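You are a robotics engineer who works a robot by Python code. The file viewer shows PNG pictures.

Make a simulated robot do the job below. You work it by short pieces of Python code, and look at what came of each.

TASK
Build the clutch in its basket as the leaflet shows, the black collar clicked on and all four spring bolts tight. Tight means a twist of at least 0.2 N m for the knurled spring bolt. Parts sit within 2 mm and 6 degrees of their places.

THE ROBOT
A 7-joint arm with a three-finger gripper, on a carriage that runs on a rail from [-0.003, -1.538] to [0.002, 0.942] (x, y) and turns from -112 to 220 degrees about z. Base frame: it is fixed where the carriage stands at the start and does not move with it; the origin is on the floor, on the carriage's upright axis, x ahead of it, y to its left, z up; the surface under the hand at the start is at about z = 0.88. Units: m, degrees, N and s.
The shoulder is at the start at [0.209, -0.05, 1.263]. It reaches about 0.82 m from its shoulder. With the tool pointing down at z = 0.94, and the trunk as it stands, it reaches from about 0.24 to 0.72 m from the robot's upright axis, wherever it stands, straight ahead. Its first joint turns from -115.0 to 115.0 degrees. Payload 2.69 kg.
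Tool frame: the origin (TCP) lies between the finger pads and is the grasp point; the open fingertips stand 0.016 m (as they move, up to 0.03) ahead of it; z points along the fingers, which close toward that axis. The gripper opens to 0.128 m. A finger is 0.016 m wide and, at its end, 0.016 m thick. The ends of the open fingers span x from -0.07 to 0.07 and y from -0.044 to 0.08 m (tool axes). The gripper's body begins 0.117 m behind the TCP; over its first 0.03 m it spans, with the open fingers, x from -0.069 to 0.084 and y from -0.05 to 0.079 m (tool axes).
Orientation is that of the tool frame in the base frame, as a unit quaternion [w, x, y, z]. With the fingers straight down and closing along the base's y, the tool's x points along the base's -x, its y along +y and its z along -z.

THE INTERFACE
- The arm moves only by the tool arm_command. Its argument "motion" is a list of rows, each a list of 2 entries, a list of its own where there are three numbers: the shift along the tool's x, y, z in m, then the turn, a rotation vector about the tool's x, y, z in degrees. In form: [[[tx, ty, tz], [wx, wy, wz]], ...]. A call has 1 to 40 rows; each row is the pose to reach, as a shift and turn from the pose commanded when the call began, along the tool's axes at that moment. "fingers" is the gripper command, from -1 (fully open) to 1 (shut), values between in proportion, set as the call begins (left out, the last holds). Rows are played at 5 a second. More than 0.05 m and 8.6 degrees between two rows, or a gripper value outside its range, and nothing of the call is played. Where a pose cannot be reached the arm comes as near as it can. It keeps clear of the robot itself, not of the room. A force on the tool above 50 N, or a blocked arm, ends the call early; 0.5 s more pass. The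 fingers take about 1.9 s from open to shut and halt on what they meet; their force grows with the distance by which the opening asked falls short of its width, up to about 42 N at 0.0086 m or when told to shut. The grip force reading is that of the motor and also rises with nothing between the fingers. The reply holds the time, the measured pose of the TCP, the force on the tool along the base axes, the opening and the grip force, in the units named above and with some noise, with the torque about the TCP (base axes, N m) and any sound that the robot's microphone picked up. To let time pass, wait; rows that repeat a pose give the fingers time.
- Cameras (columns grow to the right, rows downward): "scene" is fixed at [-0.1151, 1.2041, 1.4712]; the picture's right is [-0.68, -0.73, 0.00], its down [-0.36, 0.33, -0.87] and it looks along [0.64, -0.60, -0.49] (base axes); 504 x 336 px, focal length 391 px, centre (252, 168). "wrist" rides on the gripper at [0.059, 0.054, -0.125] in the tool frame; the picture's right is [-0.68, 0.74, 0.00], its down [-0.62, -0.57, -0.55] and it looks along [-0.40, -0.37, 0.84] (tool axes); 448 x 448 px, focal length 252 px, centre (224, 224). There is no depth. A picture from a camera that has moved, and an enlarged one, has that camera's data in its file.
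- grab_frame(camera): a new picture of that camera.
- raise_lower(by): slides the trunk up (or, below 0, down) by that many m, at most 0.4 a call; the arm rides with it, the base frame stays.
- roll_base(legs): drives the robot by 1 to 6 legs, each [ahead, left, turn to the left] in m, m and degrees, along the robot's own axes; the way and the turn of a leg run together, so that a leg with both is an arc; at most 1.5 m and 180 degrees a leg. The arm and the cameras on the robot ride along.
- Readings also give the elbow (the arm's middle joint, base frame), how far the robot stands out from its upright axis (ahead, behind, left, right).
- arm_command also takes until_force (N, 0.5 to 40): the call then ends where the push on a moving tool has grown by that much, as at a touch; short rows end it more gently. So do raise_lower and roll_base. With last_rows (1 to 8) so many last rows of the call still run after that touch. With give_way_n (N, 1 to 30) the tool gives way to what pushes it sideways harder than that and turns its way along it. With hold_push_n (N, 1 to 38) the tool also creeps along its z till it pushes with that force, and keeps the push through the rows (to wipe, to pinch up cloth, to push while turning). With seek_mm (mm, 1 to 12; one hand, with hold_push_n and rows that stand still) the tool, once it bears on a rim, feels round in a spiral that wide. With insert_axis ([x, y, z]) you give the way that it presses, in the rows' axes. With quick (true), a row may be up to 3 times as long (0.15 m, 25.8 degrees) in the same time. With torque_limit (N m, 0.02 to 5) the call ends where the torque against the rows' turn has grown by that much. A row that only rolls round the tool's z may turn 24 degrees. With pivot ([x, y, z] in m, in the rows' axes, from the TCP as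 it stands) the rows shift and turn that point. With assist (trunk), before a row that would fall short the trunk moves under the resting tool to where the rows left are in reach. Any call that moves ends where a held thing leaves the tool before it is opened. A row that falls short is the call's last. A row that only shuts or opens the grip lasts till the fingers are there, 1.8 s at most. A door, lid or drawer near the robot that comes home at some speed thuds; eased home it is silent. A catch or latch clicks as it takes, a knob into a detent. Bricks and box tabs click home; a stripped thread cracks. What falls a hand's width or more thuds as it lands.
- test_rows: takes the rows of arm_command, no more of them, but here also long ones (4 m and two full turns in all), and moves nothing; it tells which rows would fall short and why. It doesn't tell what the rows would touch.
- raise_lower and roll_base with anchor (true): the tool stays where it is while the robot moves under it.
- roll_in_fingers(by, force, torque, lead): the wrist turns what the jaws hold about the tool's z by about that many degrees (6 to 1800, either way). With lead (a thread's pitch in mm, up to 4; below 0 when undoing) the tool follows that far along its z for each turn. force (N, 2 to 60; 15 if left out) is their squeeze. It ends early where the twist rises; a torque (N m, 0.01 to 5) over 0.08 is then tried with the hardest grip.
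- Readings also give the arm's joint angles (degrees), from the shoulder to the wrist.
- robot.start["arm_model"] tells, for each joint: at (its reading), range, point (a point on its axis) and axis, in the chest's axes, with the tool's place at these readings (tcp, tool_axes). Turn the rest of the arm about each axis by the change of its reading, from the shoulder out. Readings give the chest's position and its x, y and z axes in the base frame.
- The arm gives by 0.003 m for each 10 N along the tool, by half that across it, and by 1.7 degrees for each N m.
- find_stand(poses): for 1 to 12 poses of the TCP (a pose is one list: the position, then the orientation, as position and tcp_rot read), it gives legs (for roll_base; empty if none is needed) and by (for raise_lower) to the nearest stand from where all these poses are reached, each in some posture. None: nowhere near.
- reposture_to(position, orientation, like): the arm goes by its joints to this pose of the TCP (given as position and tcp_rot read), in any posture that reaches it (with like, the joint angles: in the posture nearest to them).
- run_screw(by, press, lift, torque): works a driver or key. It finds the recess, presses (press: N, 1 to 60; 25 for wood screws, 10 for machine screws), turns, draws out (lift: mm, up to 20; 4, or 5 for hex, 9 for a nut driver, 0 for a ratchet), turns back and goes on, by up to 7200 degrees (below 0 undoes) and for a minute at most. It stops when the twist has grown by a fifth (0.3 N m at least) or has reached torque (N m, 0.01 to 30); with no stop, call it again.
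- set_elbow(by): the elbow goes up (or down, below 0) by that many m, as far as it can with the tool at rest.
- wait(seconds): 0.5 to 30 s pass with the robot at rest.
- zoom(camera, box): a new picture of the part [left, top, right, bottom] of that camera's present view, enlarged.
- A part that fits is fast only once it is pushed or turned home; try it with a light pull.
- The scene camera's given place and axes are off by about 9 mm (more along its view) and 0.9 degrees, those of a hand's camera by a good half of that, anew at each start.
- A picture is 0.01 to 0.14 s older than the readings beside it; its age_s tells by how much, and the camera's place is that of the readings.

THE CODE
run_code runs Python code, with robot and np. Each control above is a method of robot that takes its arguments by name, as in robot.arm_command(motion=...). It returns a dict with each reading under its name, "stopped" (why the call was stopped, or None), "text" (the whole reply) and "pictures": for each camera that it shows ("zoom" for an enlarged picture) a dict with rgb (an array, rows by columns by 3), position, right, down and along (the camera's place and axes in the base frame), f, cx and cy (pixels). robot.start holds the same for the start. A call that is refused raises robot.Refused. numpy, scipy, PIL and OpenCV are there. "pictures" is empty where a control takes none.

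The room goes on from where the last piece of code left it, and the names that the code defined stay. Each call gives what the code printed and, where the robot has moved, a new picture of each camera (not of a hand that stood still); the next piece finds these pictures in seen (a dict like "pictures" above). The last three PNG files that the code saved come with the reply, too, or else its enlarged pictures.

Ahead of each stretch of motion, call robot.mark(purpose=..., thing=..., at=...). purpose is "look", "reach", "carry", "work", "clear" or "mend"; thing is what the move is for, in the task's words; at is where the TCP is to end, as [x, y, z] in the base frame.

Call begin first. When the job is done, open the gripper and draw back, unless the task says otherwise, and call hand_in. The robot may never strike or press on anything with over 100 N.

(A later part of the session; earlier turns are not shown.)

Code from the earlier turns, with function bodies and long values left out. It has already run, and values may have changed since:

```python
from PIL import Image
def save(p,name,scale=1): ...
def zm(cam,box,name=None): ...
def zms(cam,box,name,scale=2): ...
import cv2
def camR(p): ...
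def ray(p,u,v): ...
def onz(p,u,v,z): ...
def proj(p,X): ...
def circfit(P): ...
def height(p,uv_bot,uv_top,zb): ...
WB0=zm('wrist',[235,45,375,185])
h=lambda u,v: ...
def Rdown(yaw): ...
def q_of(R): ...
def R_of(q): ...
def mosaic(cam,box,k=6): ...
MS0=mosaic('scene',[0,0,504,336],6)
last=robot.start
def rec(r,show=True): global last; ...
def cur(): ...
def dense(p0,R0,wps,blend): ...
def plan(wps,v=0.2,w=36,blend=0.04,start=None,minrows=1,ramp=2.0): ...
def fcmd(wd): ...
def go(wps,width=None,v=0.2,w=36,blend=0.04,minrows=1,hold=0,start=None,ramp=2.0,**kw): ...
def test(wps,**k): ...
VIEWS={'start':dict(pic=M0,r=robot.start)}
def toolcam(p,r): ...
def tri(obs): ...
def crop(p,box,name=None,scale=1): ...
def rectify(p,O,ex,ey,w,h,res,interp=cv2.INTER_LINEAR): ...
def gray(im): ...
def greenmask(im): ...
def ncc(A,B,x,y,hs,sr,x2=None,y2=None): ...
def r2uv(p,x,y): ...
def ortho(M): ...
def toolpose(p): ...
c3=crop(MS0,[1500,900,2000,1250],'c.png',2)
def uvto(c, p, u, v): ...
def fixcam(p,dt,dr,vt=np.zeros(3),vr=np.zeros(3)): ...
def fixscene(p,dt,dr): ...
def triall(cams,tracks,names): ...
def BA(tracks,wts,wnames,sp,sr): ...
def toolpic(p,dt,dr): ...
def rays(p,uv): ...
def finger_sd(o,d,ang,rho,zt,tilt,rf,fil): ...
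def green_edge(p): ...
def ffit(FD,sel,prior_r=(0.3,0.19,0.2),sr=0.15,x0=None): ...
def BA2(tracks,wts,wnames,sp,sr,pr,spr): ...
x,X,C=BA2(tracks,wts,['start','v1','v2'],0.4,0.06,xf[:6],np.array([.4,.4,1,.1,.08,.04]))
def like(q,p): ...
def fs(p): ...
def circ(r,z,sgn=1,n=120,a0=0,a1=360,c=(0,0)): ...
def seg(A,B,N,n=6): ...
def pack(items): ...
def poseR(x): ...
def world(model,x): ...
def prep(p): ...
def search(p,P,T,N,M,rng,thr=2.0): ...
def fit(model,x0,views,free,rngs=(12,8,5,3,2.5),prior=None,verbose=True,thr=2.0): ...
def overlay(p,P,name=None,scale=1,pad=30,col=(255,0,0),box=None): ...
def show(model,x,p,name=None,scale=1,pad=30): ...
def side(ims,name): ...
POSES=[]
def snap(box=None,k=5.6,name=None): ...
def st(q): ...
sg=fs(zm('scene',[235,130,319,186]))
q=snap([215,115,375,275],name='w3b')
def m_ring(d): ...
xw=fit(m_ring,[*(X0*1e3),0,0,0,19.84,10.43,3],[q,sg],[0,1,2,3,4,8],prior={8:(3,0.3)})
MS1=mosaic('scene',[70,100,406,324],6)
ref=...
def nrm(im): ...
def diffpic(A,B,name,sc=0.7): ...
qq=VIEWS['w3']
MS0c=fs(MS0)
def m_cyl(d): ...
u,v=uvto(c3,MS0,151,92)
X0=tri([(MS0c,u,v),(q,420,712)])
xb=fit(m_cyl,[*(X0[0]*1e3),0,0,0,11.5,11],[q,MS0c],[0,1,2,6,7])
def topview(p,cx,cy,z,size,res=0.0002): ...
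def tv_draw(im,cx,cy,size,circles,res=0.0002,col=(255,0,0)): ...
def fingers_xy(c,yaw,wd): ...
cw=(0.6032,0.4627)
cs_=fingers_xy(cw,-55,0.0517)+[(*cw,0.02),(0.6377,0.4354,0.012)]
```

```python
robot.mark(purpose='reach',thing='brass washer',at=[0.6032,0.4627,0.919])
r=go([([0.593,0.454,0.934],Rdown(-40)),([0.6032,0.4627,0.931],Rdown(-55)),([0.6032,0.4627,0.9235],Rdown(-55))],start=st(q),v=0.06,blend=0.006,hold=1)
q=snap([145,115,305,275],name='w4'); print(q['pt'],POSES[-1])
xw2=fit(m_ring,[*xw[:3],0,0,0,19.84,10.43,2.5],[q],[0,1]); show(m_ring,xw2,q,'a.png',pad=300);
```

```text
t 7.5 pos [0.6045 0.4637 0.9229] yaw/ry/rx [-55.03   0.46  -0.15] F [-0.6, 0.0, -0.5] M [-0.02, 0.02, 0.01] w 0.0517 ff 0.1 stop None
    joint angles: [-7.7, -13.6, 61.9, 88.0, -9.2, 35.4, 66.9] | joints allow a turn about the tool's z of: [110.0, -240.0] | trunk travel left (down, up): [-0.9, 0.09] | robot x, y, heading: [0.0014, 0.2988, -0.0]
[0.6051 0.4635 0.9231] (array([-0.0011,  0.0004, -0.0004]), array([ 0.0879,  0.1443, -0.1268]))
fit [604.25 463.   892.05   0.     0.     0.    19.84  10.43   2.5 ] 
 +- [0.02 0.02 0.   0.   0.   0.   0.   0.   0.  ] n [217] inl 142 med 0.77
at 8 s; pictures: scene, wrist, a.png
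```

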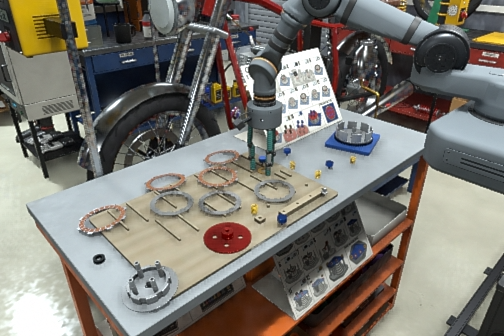

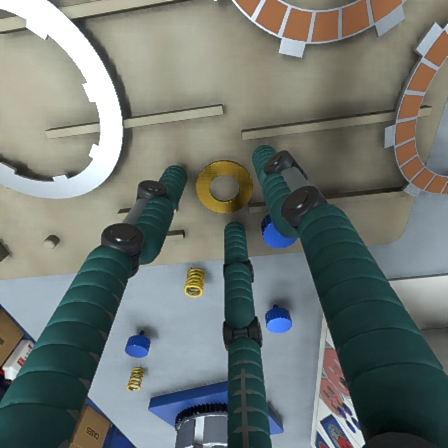

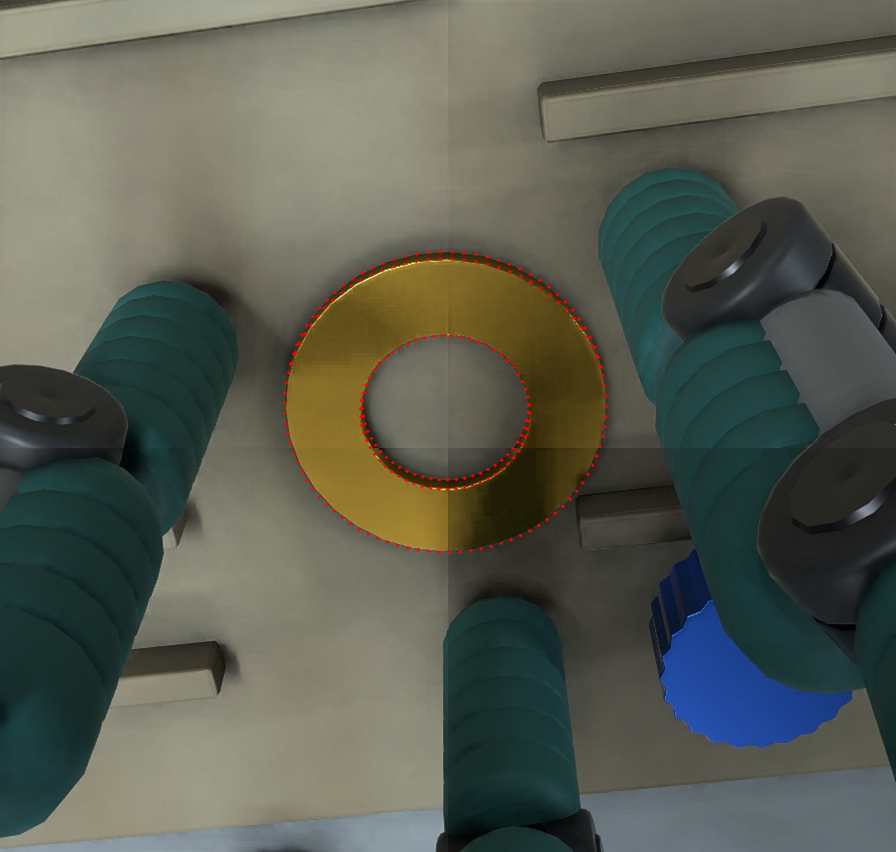

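```python
r=go([([0.6043,0.463,0.9165],Rdown(-55))],start=st(q),v=0.004,ramp=1,until_force=2.5)
q=snap(); print(q['pt'],POSES[-1])
```

```text
t 9.9 pos [0.6036 0.4625 0.9202] yaw/ry/rx [-54.77   0.05   0.15] F [-0.3, 0.5, 0.0] M [0.01, -0.01, 0.0] w 0.0517 ff 0.0 stop stopped in row 9: the force on the tool changed by as much as was asked; the commanded pose now lies on the row's line, as far along as the tool got
    joint angles: [-7.4, -13.8, 62.1, 89.0, -8.2, 33.3, 66.8] | joints allow a turn about the tool's z of: [110.0, -240.0] | trunk travel left (down, up): [-0.9, 0.09] | robot x, y, heading: [0.0014, 0.2988, -0.0] | heard: thud | stopped in row 9: the force on the tool changed by as much as was asked; the commanded pose now lies on the row's line, as far along as the tool got
[0.6035 0.4619 0.9197] (array([0.0001, 0.0011, 0.0011]), array([0.0158, 0.0329, 0.0673]))
at 10 s; pictures: scene, wrist
```

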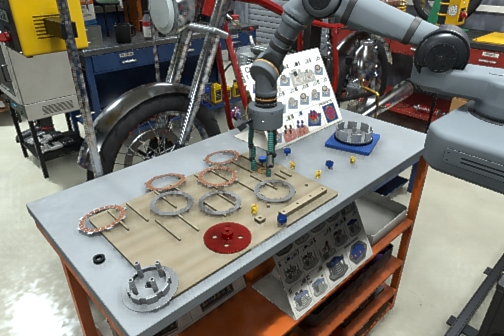

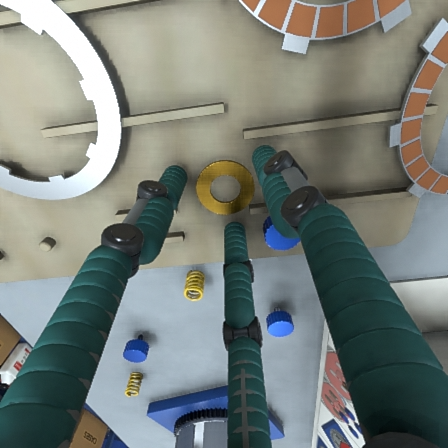

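```python
def check_scene(refpic=None,name='b.png'):
    global MSl
    M=mosaic('scene',[70,100,406,324],6)
    diffpic((refpic or ref)['rgb'],M['rgb'],name); MSl=fs(M); return MSl
check_scene(); print(last['text'])
```

```text
time: 9.9
position: [0.6036, 0.4625, 0.9202]
tcp_rot: [-0.001, 0.46, 0.888, 0.001]
contact_force: [-0.3, 0.5, 0.0]
moment: [0.01, -0.01, 0.0]
width: 0.0517
finger_force: 0.0
joint angles: [-7.4, -13.8, 62.1, 89.0, -8.2, 33.3, 66.8]
elbow: [0.4671, 0.4082, 1.3884]
joints allow a turn about the tool's z of: [110.0, -240.0]
trunk travel left (down, up): [-0.9, 0.09]
robot x, y, heading: [0.0014, 0.2988, -0.0]
stands out: [0.673, 0.218, 0.857, 2.044]
chest position: [0.0008, 0.2954, 1.2821]
chest axes: [[1.0, -0.0059, 0.0001], [0.0059, 1.0, 0.0], [-0.0001, 0.0, 1.0]]
heard: thud
stopped in row 9: the force on the tool changed by as much as was asked; the commanded pose now lies on the row's line, as far along as the tool got
at 11 s; pictures: b.png
```

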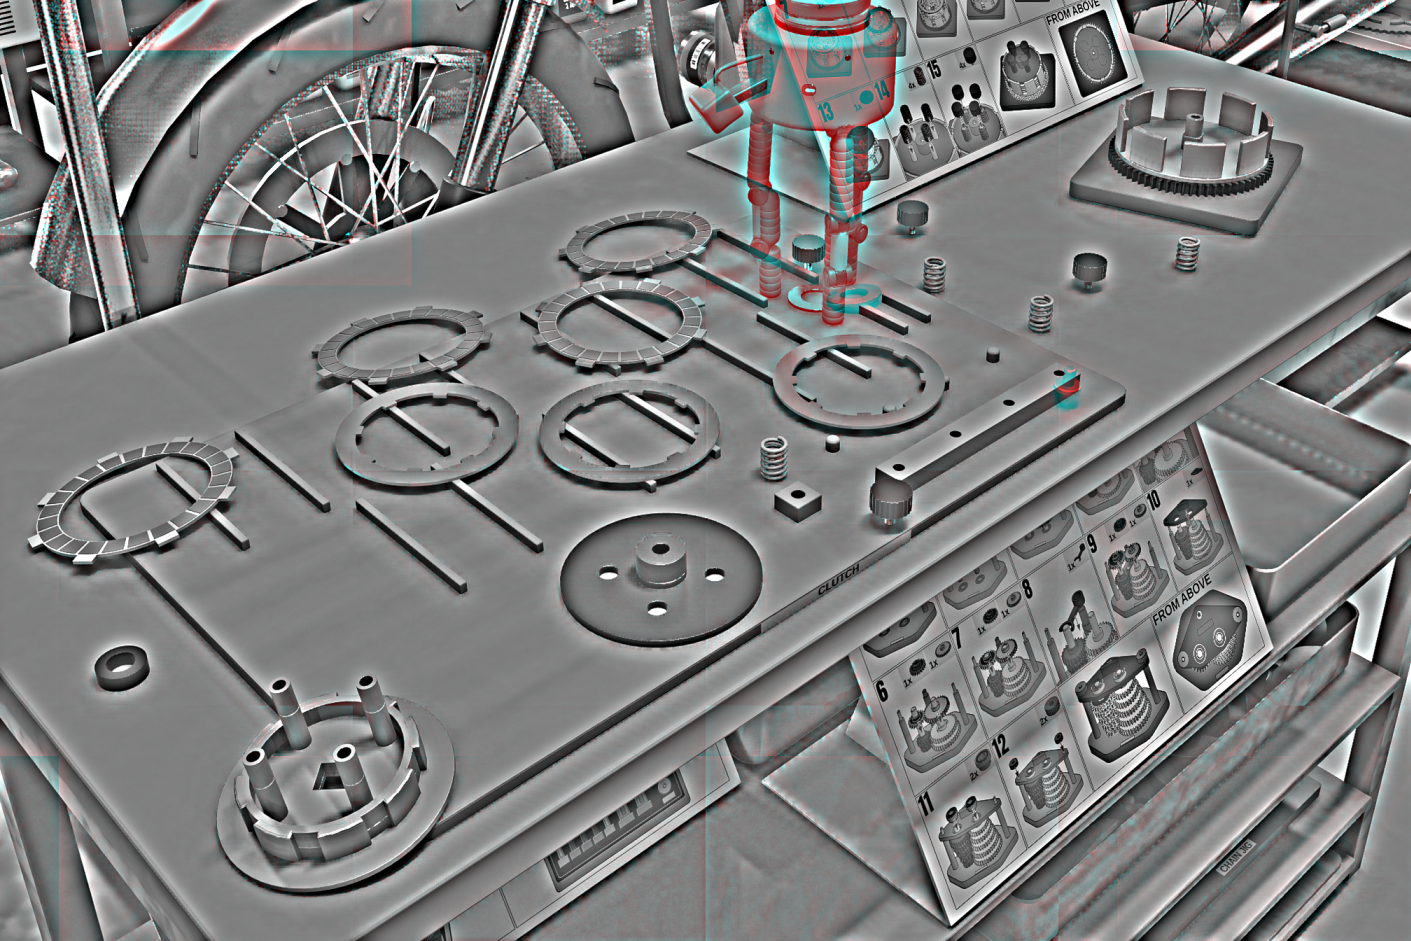

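```python
MS2=mosaic('scene',[0,0,504,336],6)
diffpic(MS0['rgb'],MS2['rgb'],'a.png',0.6)
Mw=snap([0,0,448,448],4,name='w5'); save(Mw,'b.png',0.6)
crop(MS2,[1600,1000,2700,2016],'c.png');
```

```text
at 11 s; pictures: a.png, b.png, c.png
```

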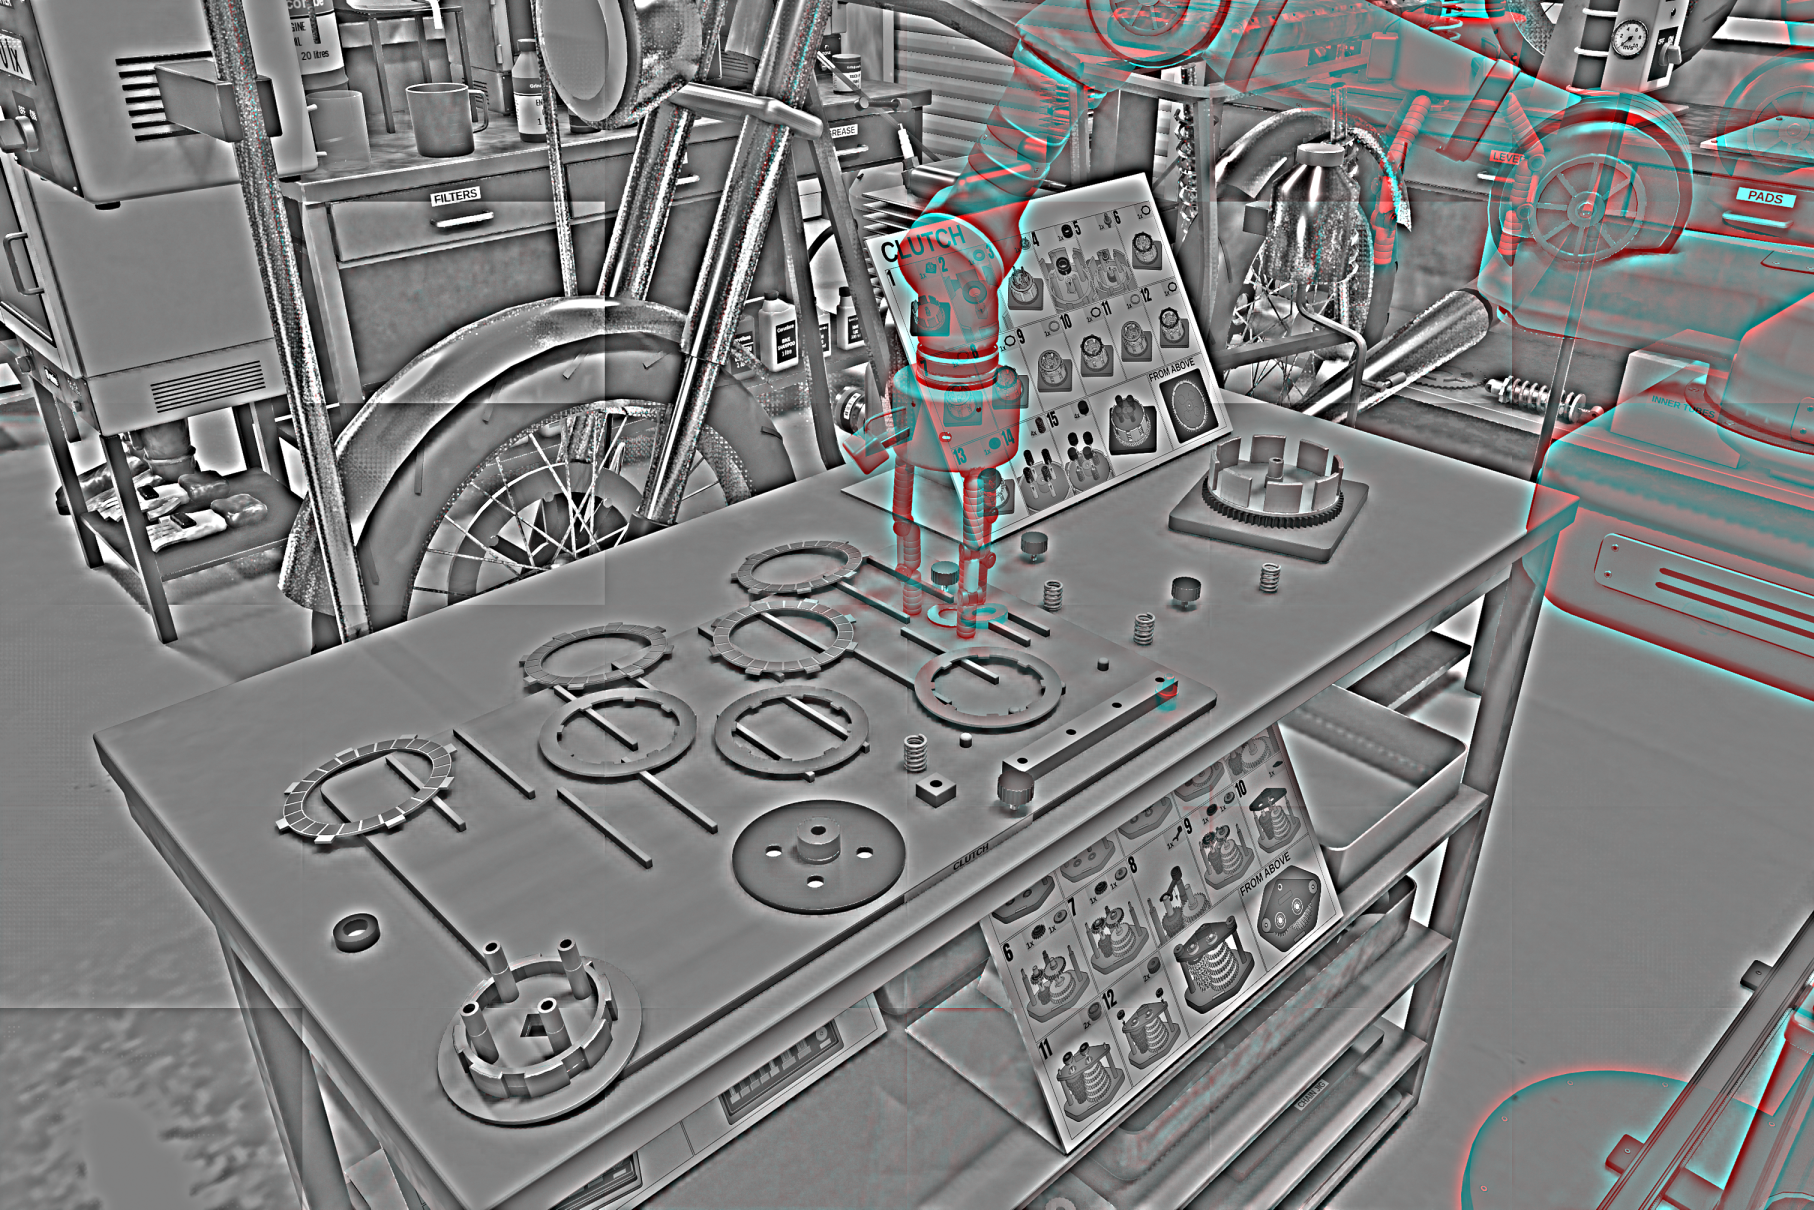

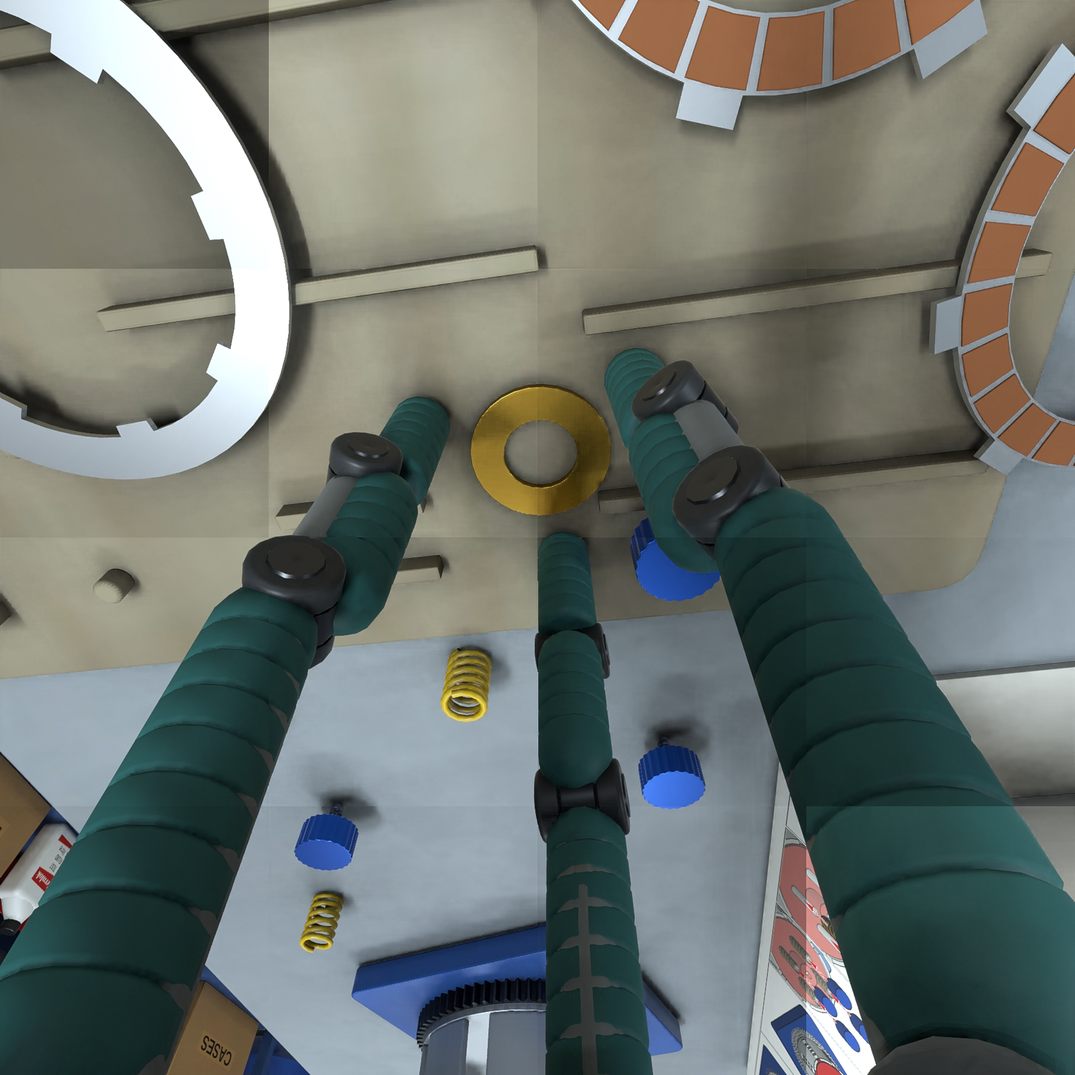

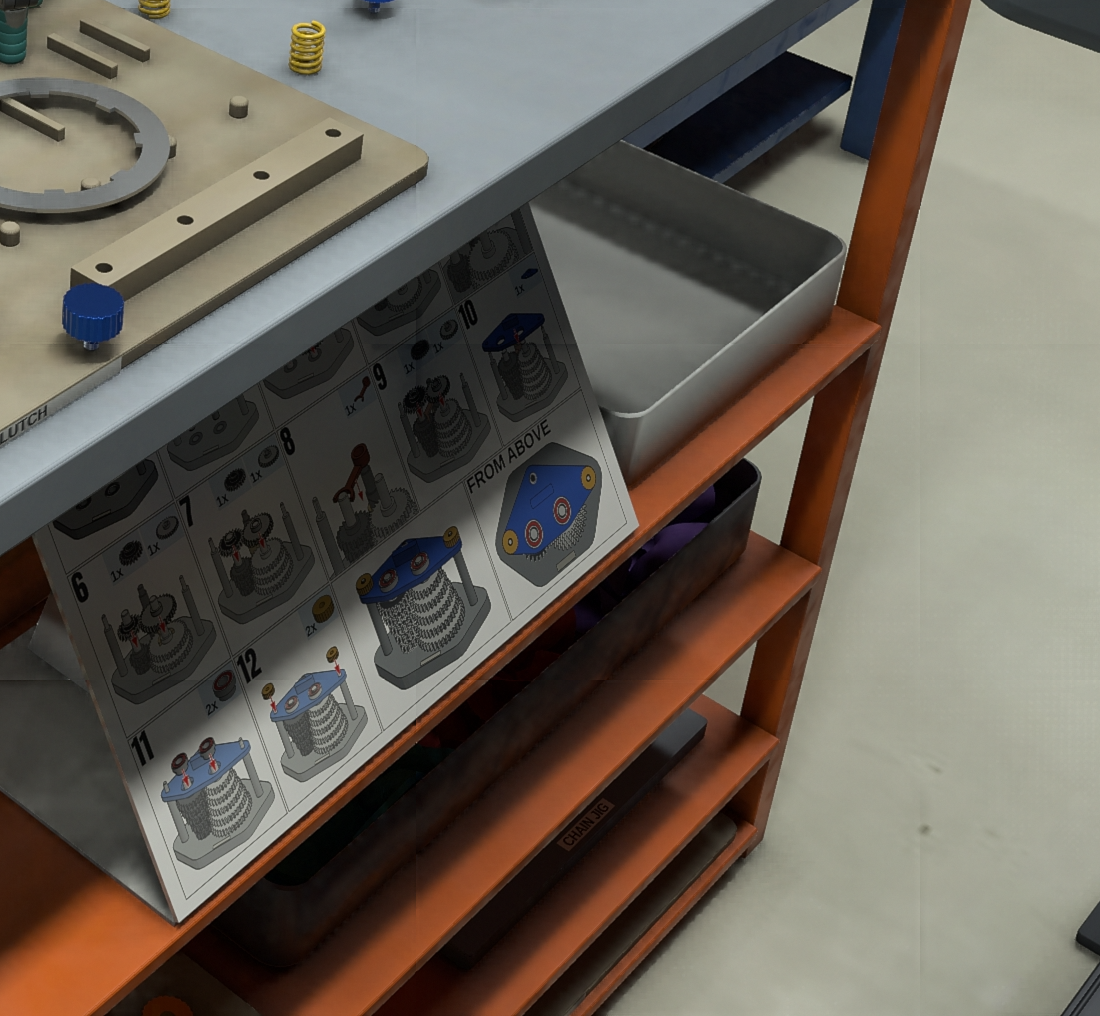

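```python
def grip(wd,n=1,**kw): return rec(robot.arm_command(motion=[[[0,0,0],[0,0,0]]]*n,fingers=fcmd(wd),**kw))
r=grip(0.035)
q=snap([145,115,305,275],name='w6'); save(q,'a.png')
```

```text
t 11.9 pos [0.6037 0.4625 0.9202] yaw/ry/rx [-54.77   0.05   0.15] F [0.4, 0.1, 0.6] M [0.0, 0.0, -0.04] w 0.0391 ff 16.1 stop None
    mean force: [-0.05, 0.09, -0.13] | joint angles: [-7.4, -13.8, 62.1, 89.0, -8.2, 33.4, 66.8] | joints allow a turn about the tool's z of: [110.0, -240.0] | trunk travel left (down, up): [-0.9, 0.09] | robot x, y, heading: [0.0014, 0.2988, -0.0]
at 12 s; pictures: scene, wrist, a.png
```

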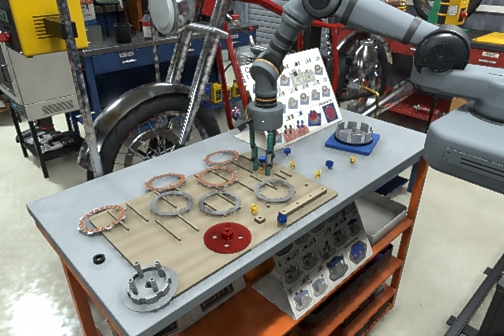

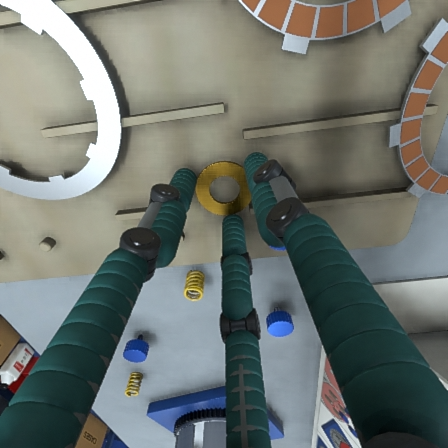

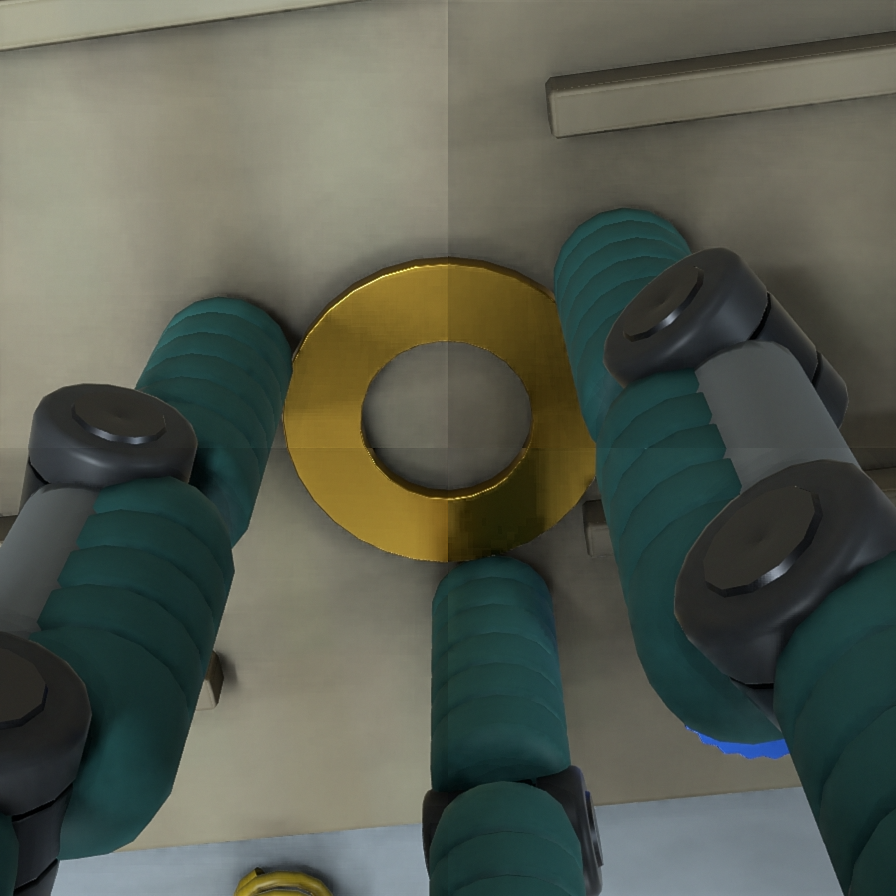

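```python
def rz(a): a=np.radians(a); return np.array([[np.cos(a),-np.sin(a),0],[np.sin(a),np.cos(a),0],[0,0,1]])
def rot_item(it,a): R=rz(a); return (it[0]@R.T,it[1]@R.T,it[2]@R.T,it[3])
def m_basket(d):  # ro, ri, slot half width, prong height, shaft top dz, shaft r, hole r ; yaw 0: a slot lies on +x
    ro,ri,hw,H,zs,rs,rh=np.array(d[:7])*1e-3; it=[]
    ao,ai=np.degrees(np.arcsin(hw/ro)),np.degrees(np.arcsin(hw/ri))
    one=[circ(ro,0,1,10,ao+2,45-ao-2)+(-1,),circ(ri,0,-1,10,ai+2,45-ai-2)+(-1,)]
    for s in (1,-1):
        xo,xi=np.sqrt(ro**2-hw**2),np.sqrt(ri**2-hw**2)
        one.append(seg([xi,s*hw,0],[xo,s*hw,0],[0,-s,0],3)+(-1,))
    for k_ in range(8): it+=[rot_item(o,45*k_) for o in one]
    it+=[circ(rs,zs,1,30)+(0,),circ(rh,zs,-1,20)+(0,)]
    return pack(it)
Vb=[like(C['start'],WB0),C['v1'],MS0c]
X0=tri([(Vb[0],463/2,490/2),(Vb[1],393/0.6,580/0.6)])[0]; print(X0)
for q_ in [(484,130),(656,155),(722,207),(789,355),(460,784),(317,768),(260,731)]:
    P=onz(Vb[0],q_[0]/2,q_[1]/2,0.936)-X0; print(np.hypot(*P[:2]).round(4),np.degrees(np.arctan2(P[1],P[0])).round(1))
```

```text
[0.5444 0.0741 0.9364]
0.0626 143.9
0.0635 113.8
0.0638 98.8
0.0646 69.9
0.064 -32.8
0.0632 -62.9
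0.0621 -77.7
at 12 s; pictures: none, as the robot has not moved
```

```python
xB=fit(m_basket,[544.4,74.8,937,0,0,18,63,58.5,8,30,0,7,3.3],Vb,[0,1,2,5,6,7,8,10,11,12],rngs=(8,5,3,2.5,2))
side([show(m_basket,xB,p,scale=s_) for p,s_ in zip(Vb,(2,2,2.5))],'a.png')
```

```text
fit [544.5   74.29 938.09   0.     0.    18.    63.26  57.69   6.97  30.     0.52   6.99   3.66] 
 +- [0.06 0.06 0.13 0.   0.   0.09 0.08 0.1  0.11 0.   0.15 0.08 0.08] n [118, 151, 153] inl 328 med 0.5
at 12 s; pictures: none, as the robot has not moved
```

View /workdir/runs/start0/a.png

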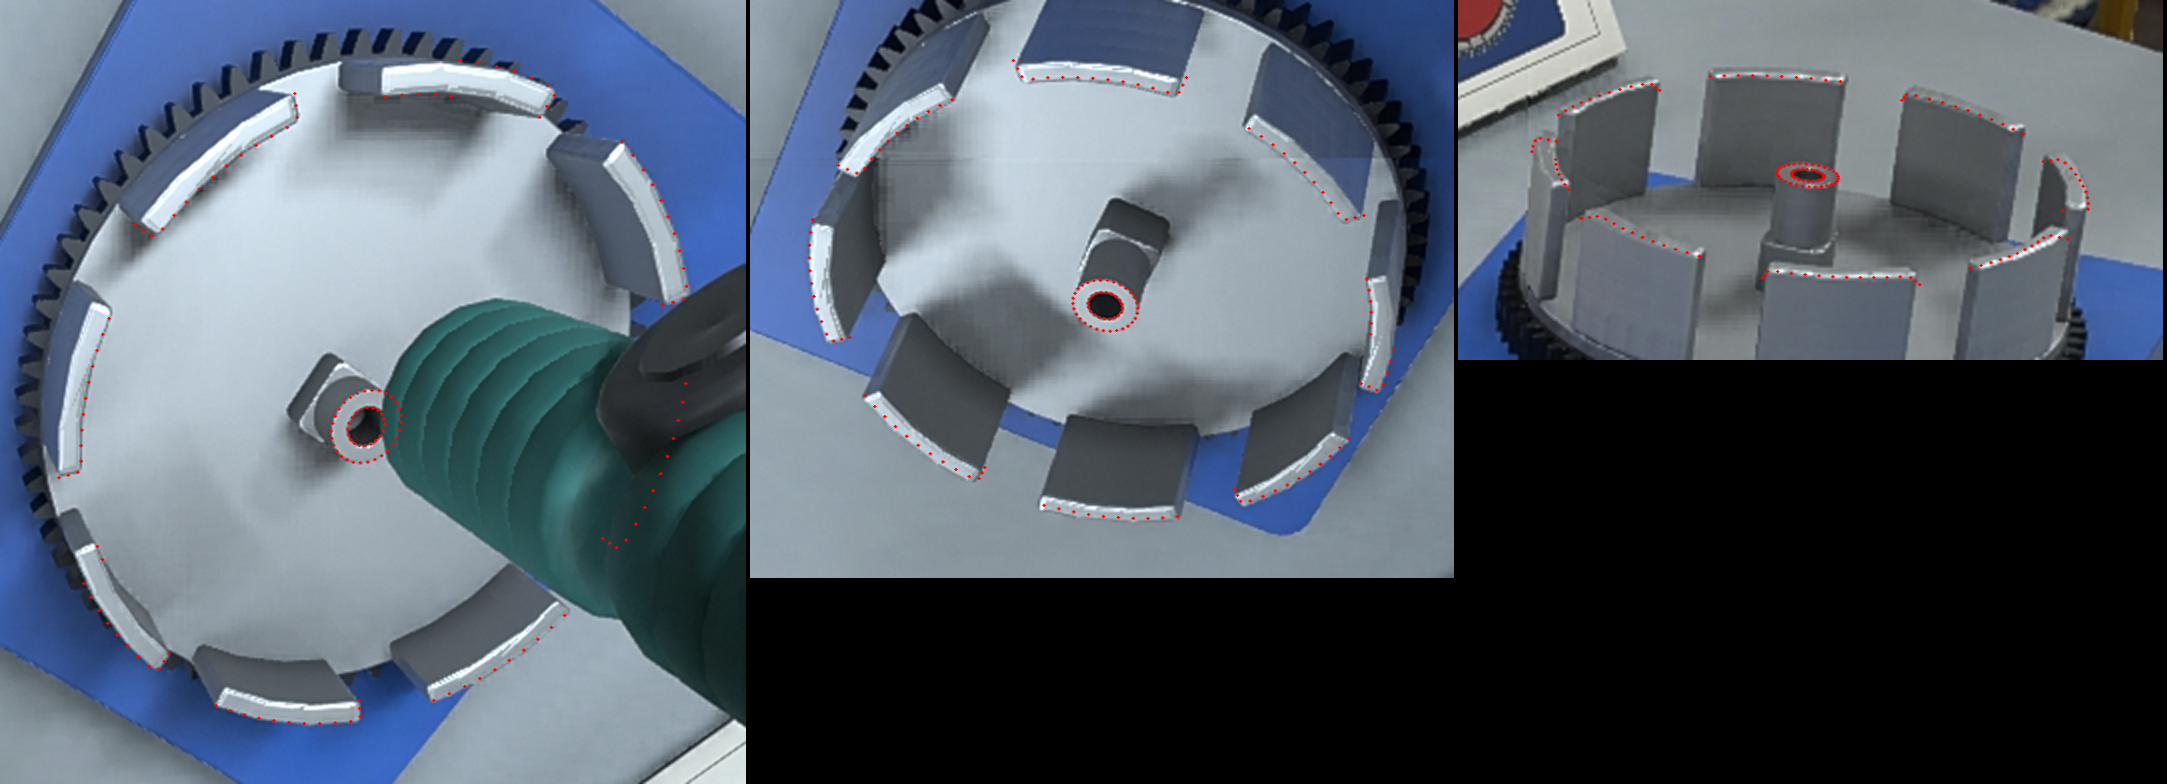

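```python
BC=np.array([0.5445,0.0743])
robot.mark(purpose='carry',thing='brass washer',at=[*BC,0.944])
p0=q['pt']
wp=[([p0[0],p0[1],0.995],Rdown(-55)),([*BC,1.01],Rdown(-55)),([*BC,0.98],Rdown(-55))]
print(test(wp,blend=0.03))
r=go(wp,start=st(q),blend=0.03,hold=1)
q=snap([105,60,345,300],name='w7'); print(q['pt'],POSES[-1]); save(q,'a.png')
```

```text
every row is in reach
t 15.1 pos [0.5417 0.0735 0.9802] yaw/ry/rx [-55.18  -0.3   -0.42] F [-0.5, -0.6, 0.1] M [-0.02, 0.0, 0.02] w 0.0391 ff 15.9 stop None
    joint angles: [26.3, -3.0, 47.2, 106.3, -8.2, 30.3, 24.3] | joints allow a turn about the tool's z of: [160.0, -200.0] | trunk travel left (down, up): [-0.9, 0.09] | robot x, y, heading: [0.0014, 0.2988, -0.0]
[0.5419 0.0746 0.9805] (array([-0.0003, -0.0023, -0.0007]), array([-0.0163,  0.0268,  0.0005]))
at 15 s; pictures: scene, wrist, a.png
```

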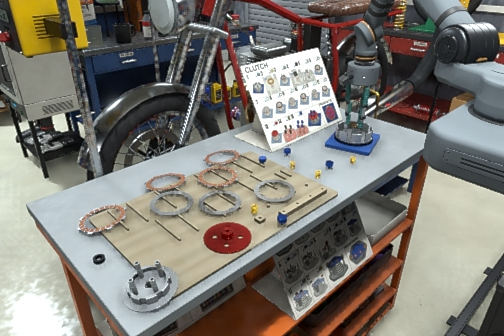

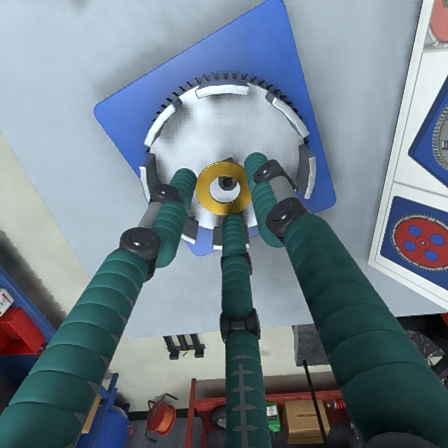

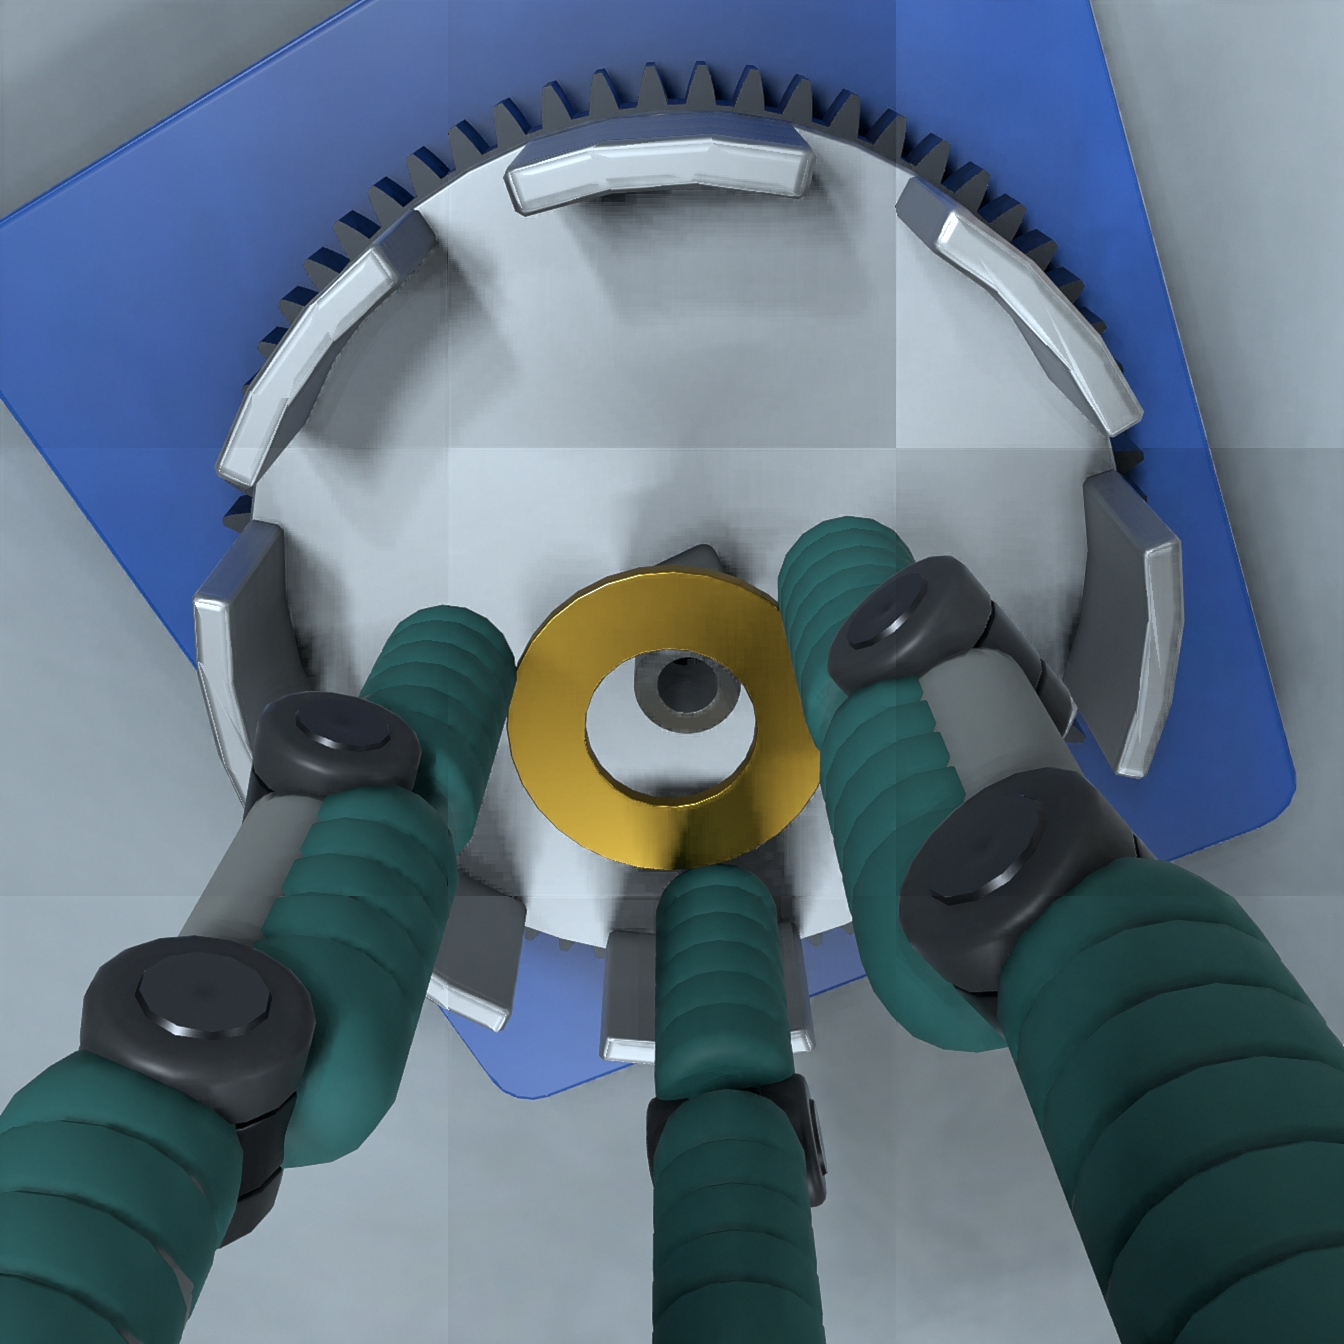

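```python
def intool(q):
    o=dict(q); Rt=q['Rt']; o['position']=Rt.T@(q['position']-q['pt'])
    for k_ in ('right','down','along'): o[k_]=Rt.T@q[k_]
    return o
xB2=fit(m_basket,xB,[q],[0,1,2,5],rngs=(15,10,6,4,3))
xw=fit(m_ring,[*(q['pt']*1e3+[0,0,-27.5]),0,0,0,19.84,10.43,2.5],[q],[0,1,2,3,4]); print('washer rel tcp',xw[:3]-q['pt']*1e3)
show(m_basket,xB2,q,'a.png')
tv=topview(q,xB2[0]/1e3,xB2[1]/1e3,xB2[2]/1e3,0.14,0.0001)
Image.fromarray(tv_draw(tv,0,0,0.14,[(0,0,0.058),(0,0,0.063),(0,0,0.007)],0.0001)).save('b.png')
```

```text
fit [543.87  73.91 938.2    0.     0.    17.87  63.26  57.69   6.97  30.     0.52   6.99   3.66] 
 +- [0.03 0.04 0.1  0.   0.   0.06 0.   0.   0.   0.   0.   0.   0.  ] n [108] inl 48 med 1.09
fit [541.66  74.52 952.74  -0.55  -0.1    0.    19.84  10.43   2.5 ] 
 +- [0.03 0.11 0.25 0.32 0.26 0.   0.   0.   0.  ] n [178] inl 163 med 0.39
washer rel tcp [ -0.2092  -0.1218 -27.8056]
at 15 s; pictures: a.png, b.png
```

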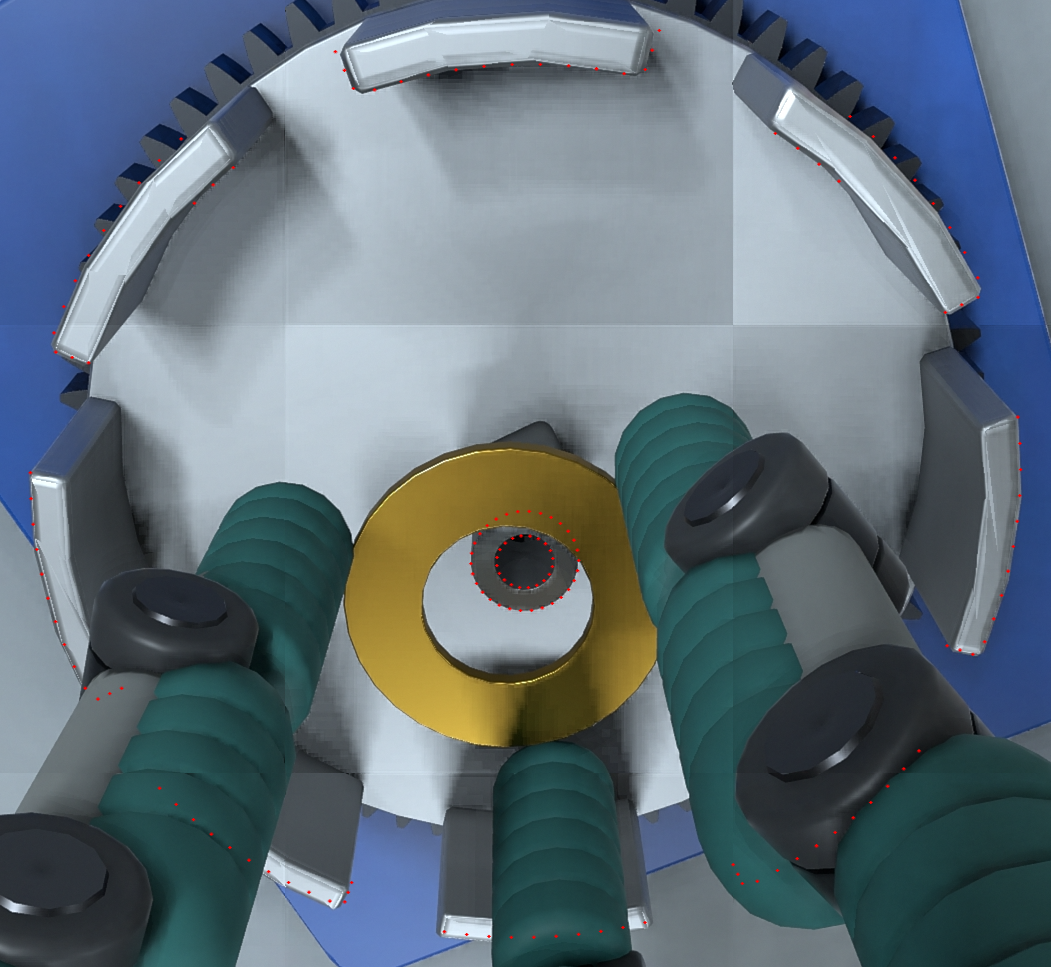

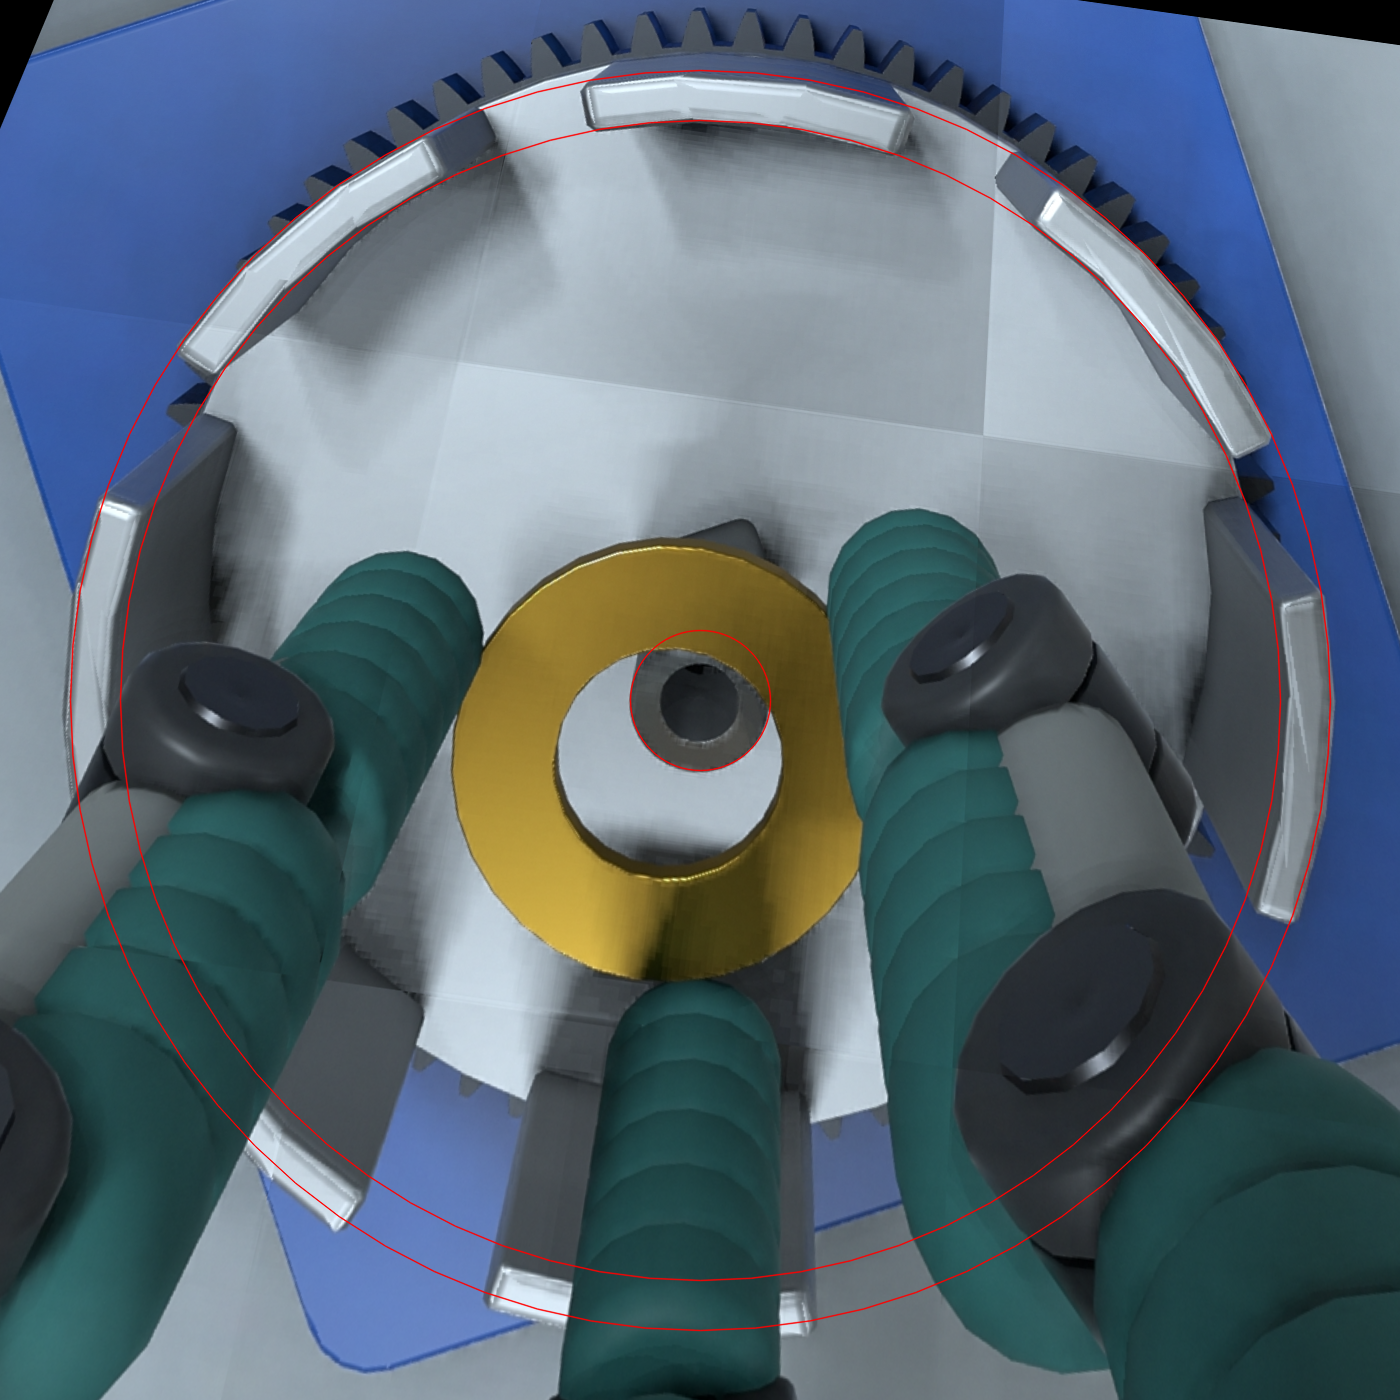

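```python
T=np.array([0.5440,0.0740])
r=go([([*T,0.972],Rdown(-55)),([*T,0.957],Rdown(-55))],start=st(q),v=0.03,blend=0.004,hold=1,until_force=4)
q=snap([105,60,345,300],name='w8'); print(q['pt'],POSES[-1])
xB2=fit(m_basket,xB2,[q],[0,1,2,5],rngs=(15,10,6,4,3)); print('basket-tcp',xB2[:3]-q['pt']*1e3)
show(m_basket,xB2,q,'a.png');
```

```text
t 16.8 pos [0.5432 0.0753 0.9554] yaw/ry/rx [-55.28   0.    -0.  ] F [-0.2, 0.9, -0.3] M [-0.01, -0.01, -0.01] w 0.0391 ff 16.7 stop None
    joint angles: [26.2, -2.8, 51.5, 104.4, -7.1, 28.1, 24.4] | joints allow a turn about the tool's z of: [160.0, -200.0] | trunk travel left (down, up): [-0.9, 0.09] | robot x, y, heading: [0.0014, 0.2988, -0.0]
[0.5437 0.0752 0.9559] (array([-0.0011,  0.0002, -0.001 ]), array([-0.0915, -0.083 , -0.1437]))
fit [544.27  74.71 937.38   0.     0.    17.82  63.26  57.69   6.97  30.     0.52   6.99   3.66] 
 +- [0.03 0.03 0.08 0.   0.   0.05 0.   0.   0.   0.   0.   0.   0.  ] n [120] inl 60 med 0.99
basket-tcp [  0.5261  -0.5152 -18.5131]
at 17 s; pictures: scene, wrist, a.png
```

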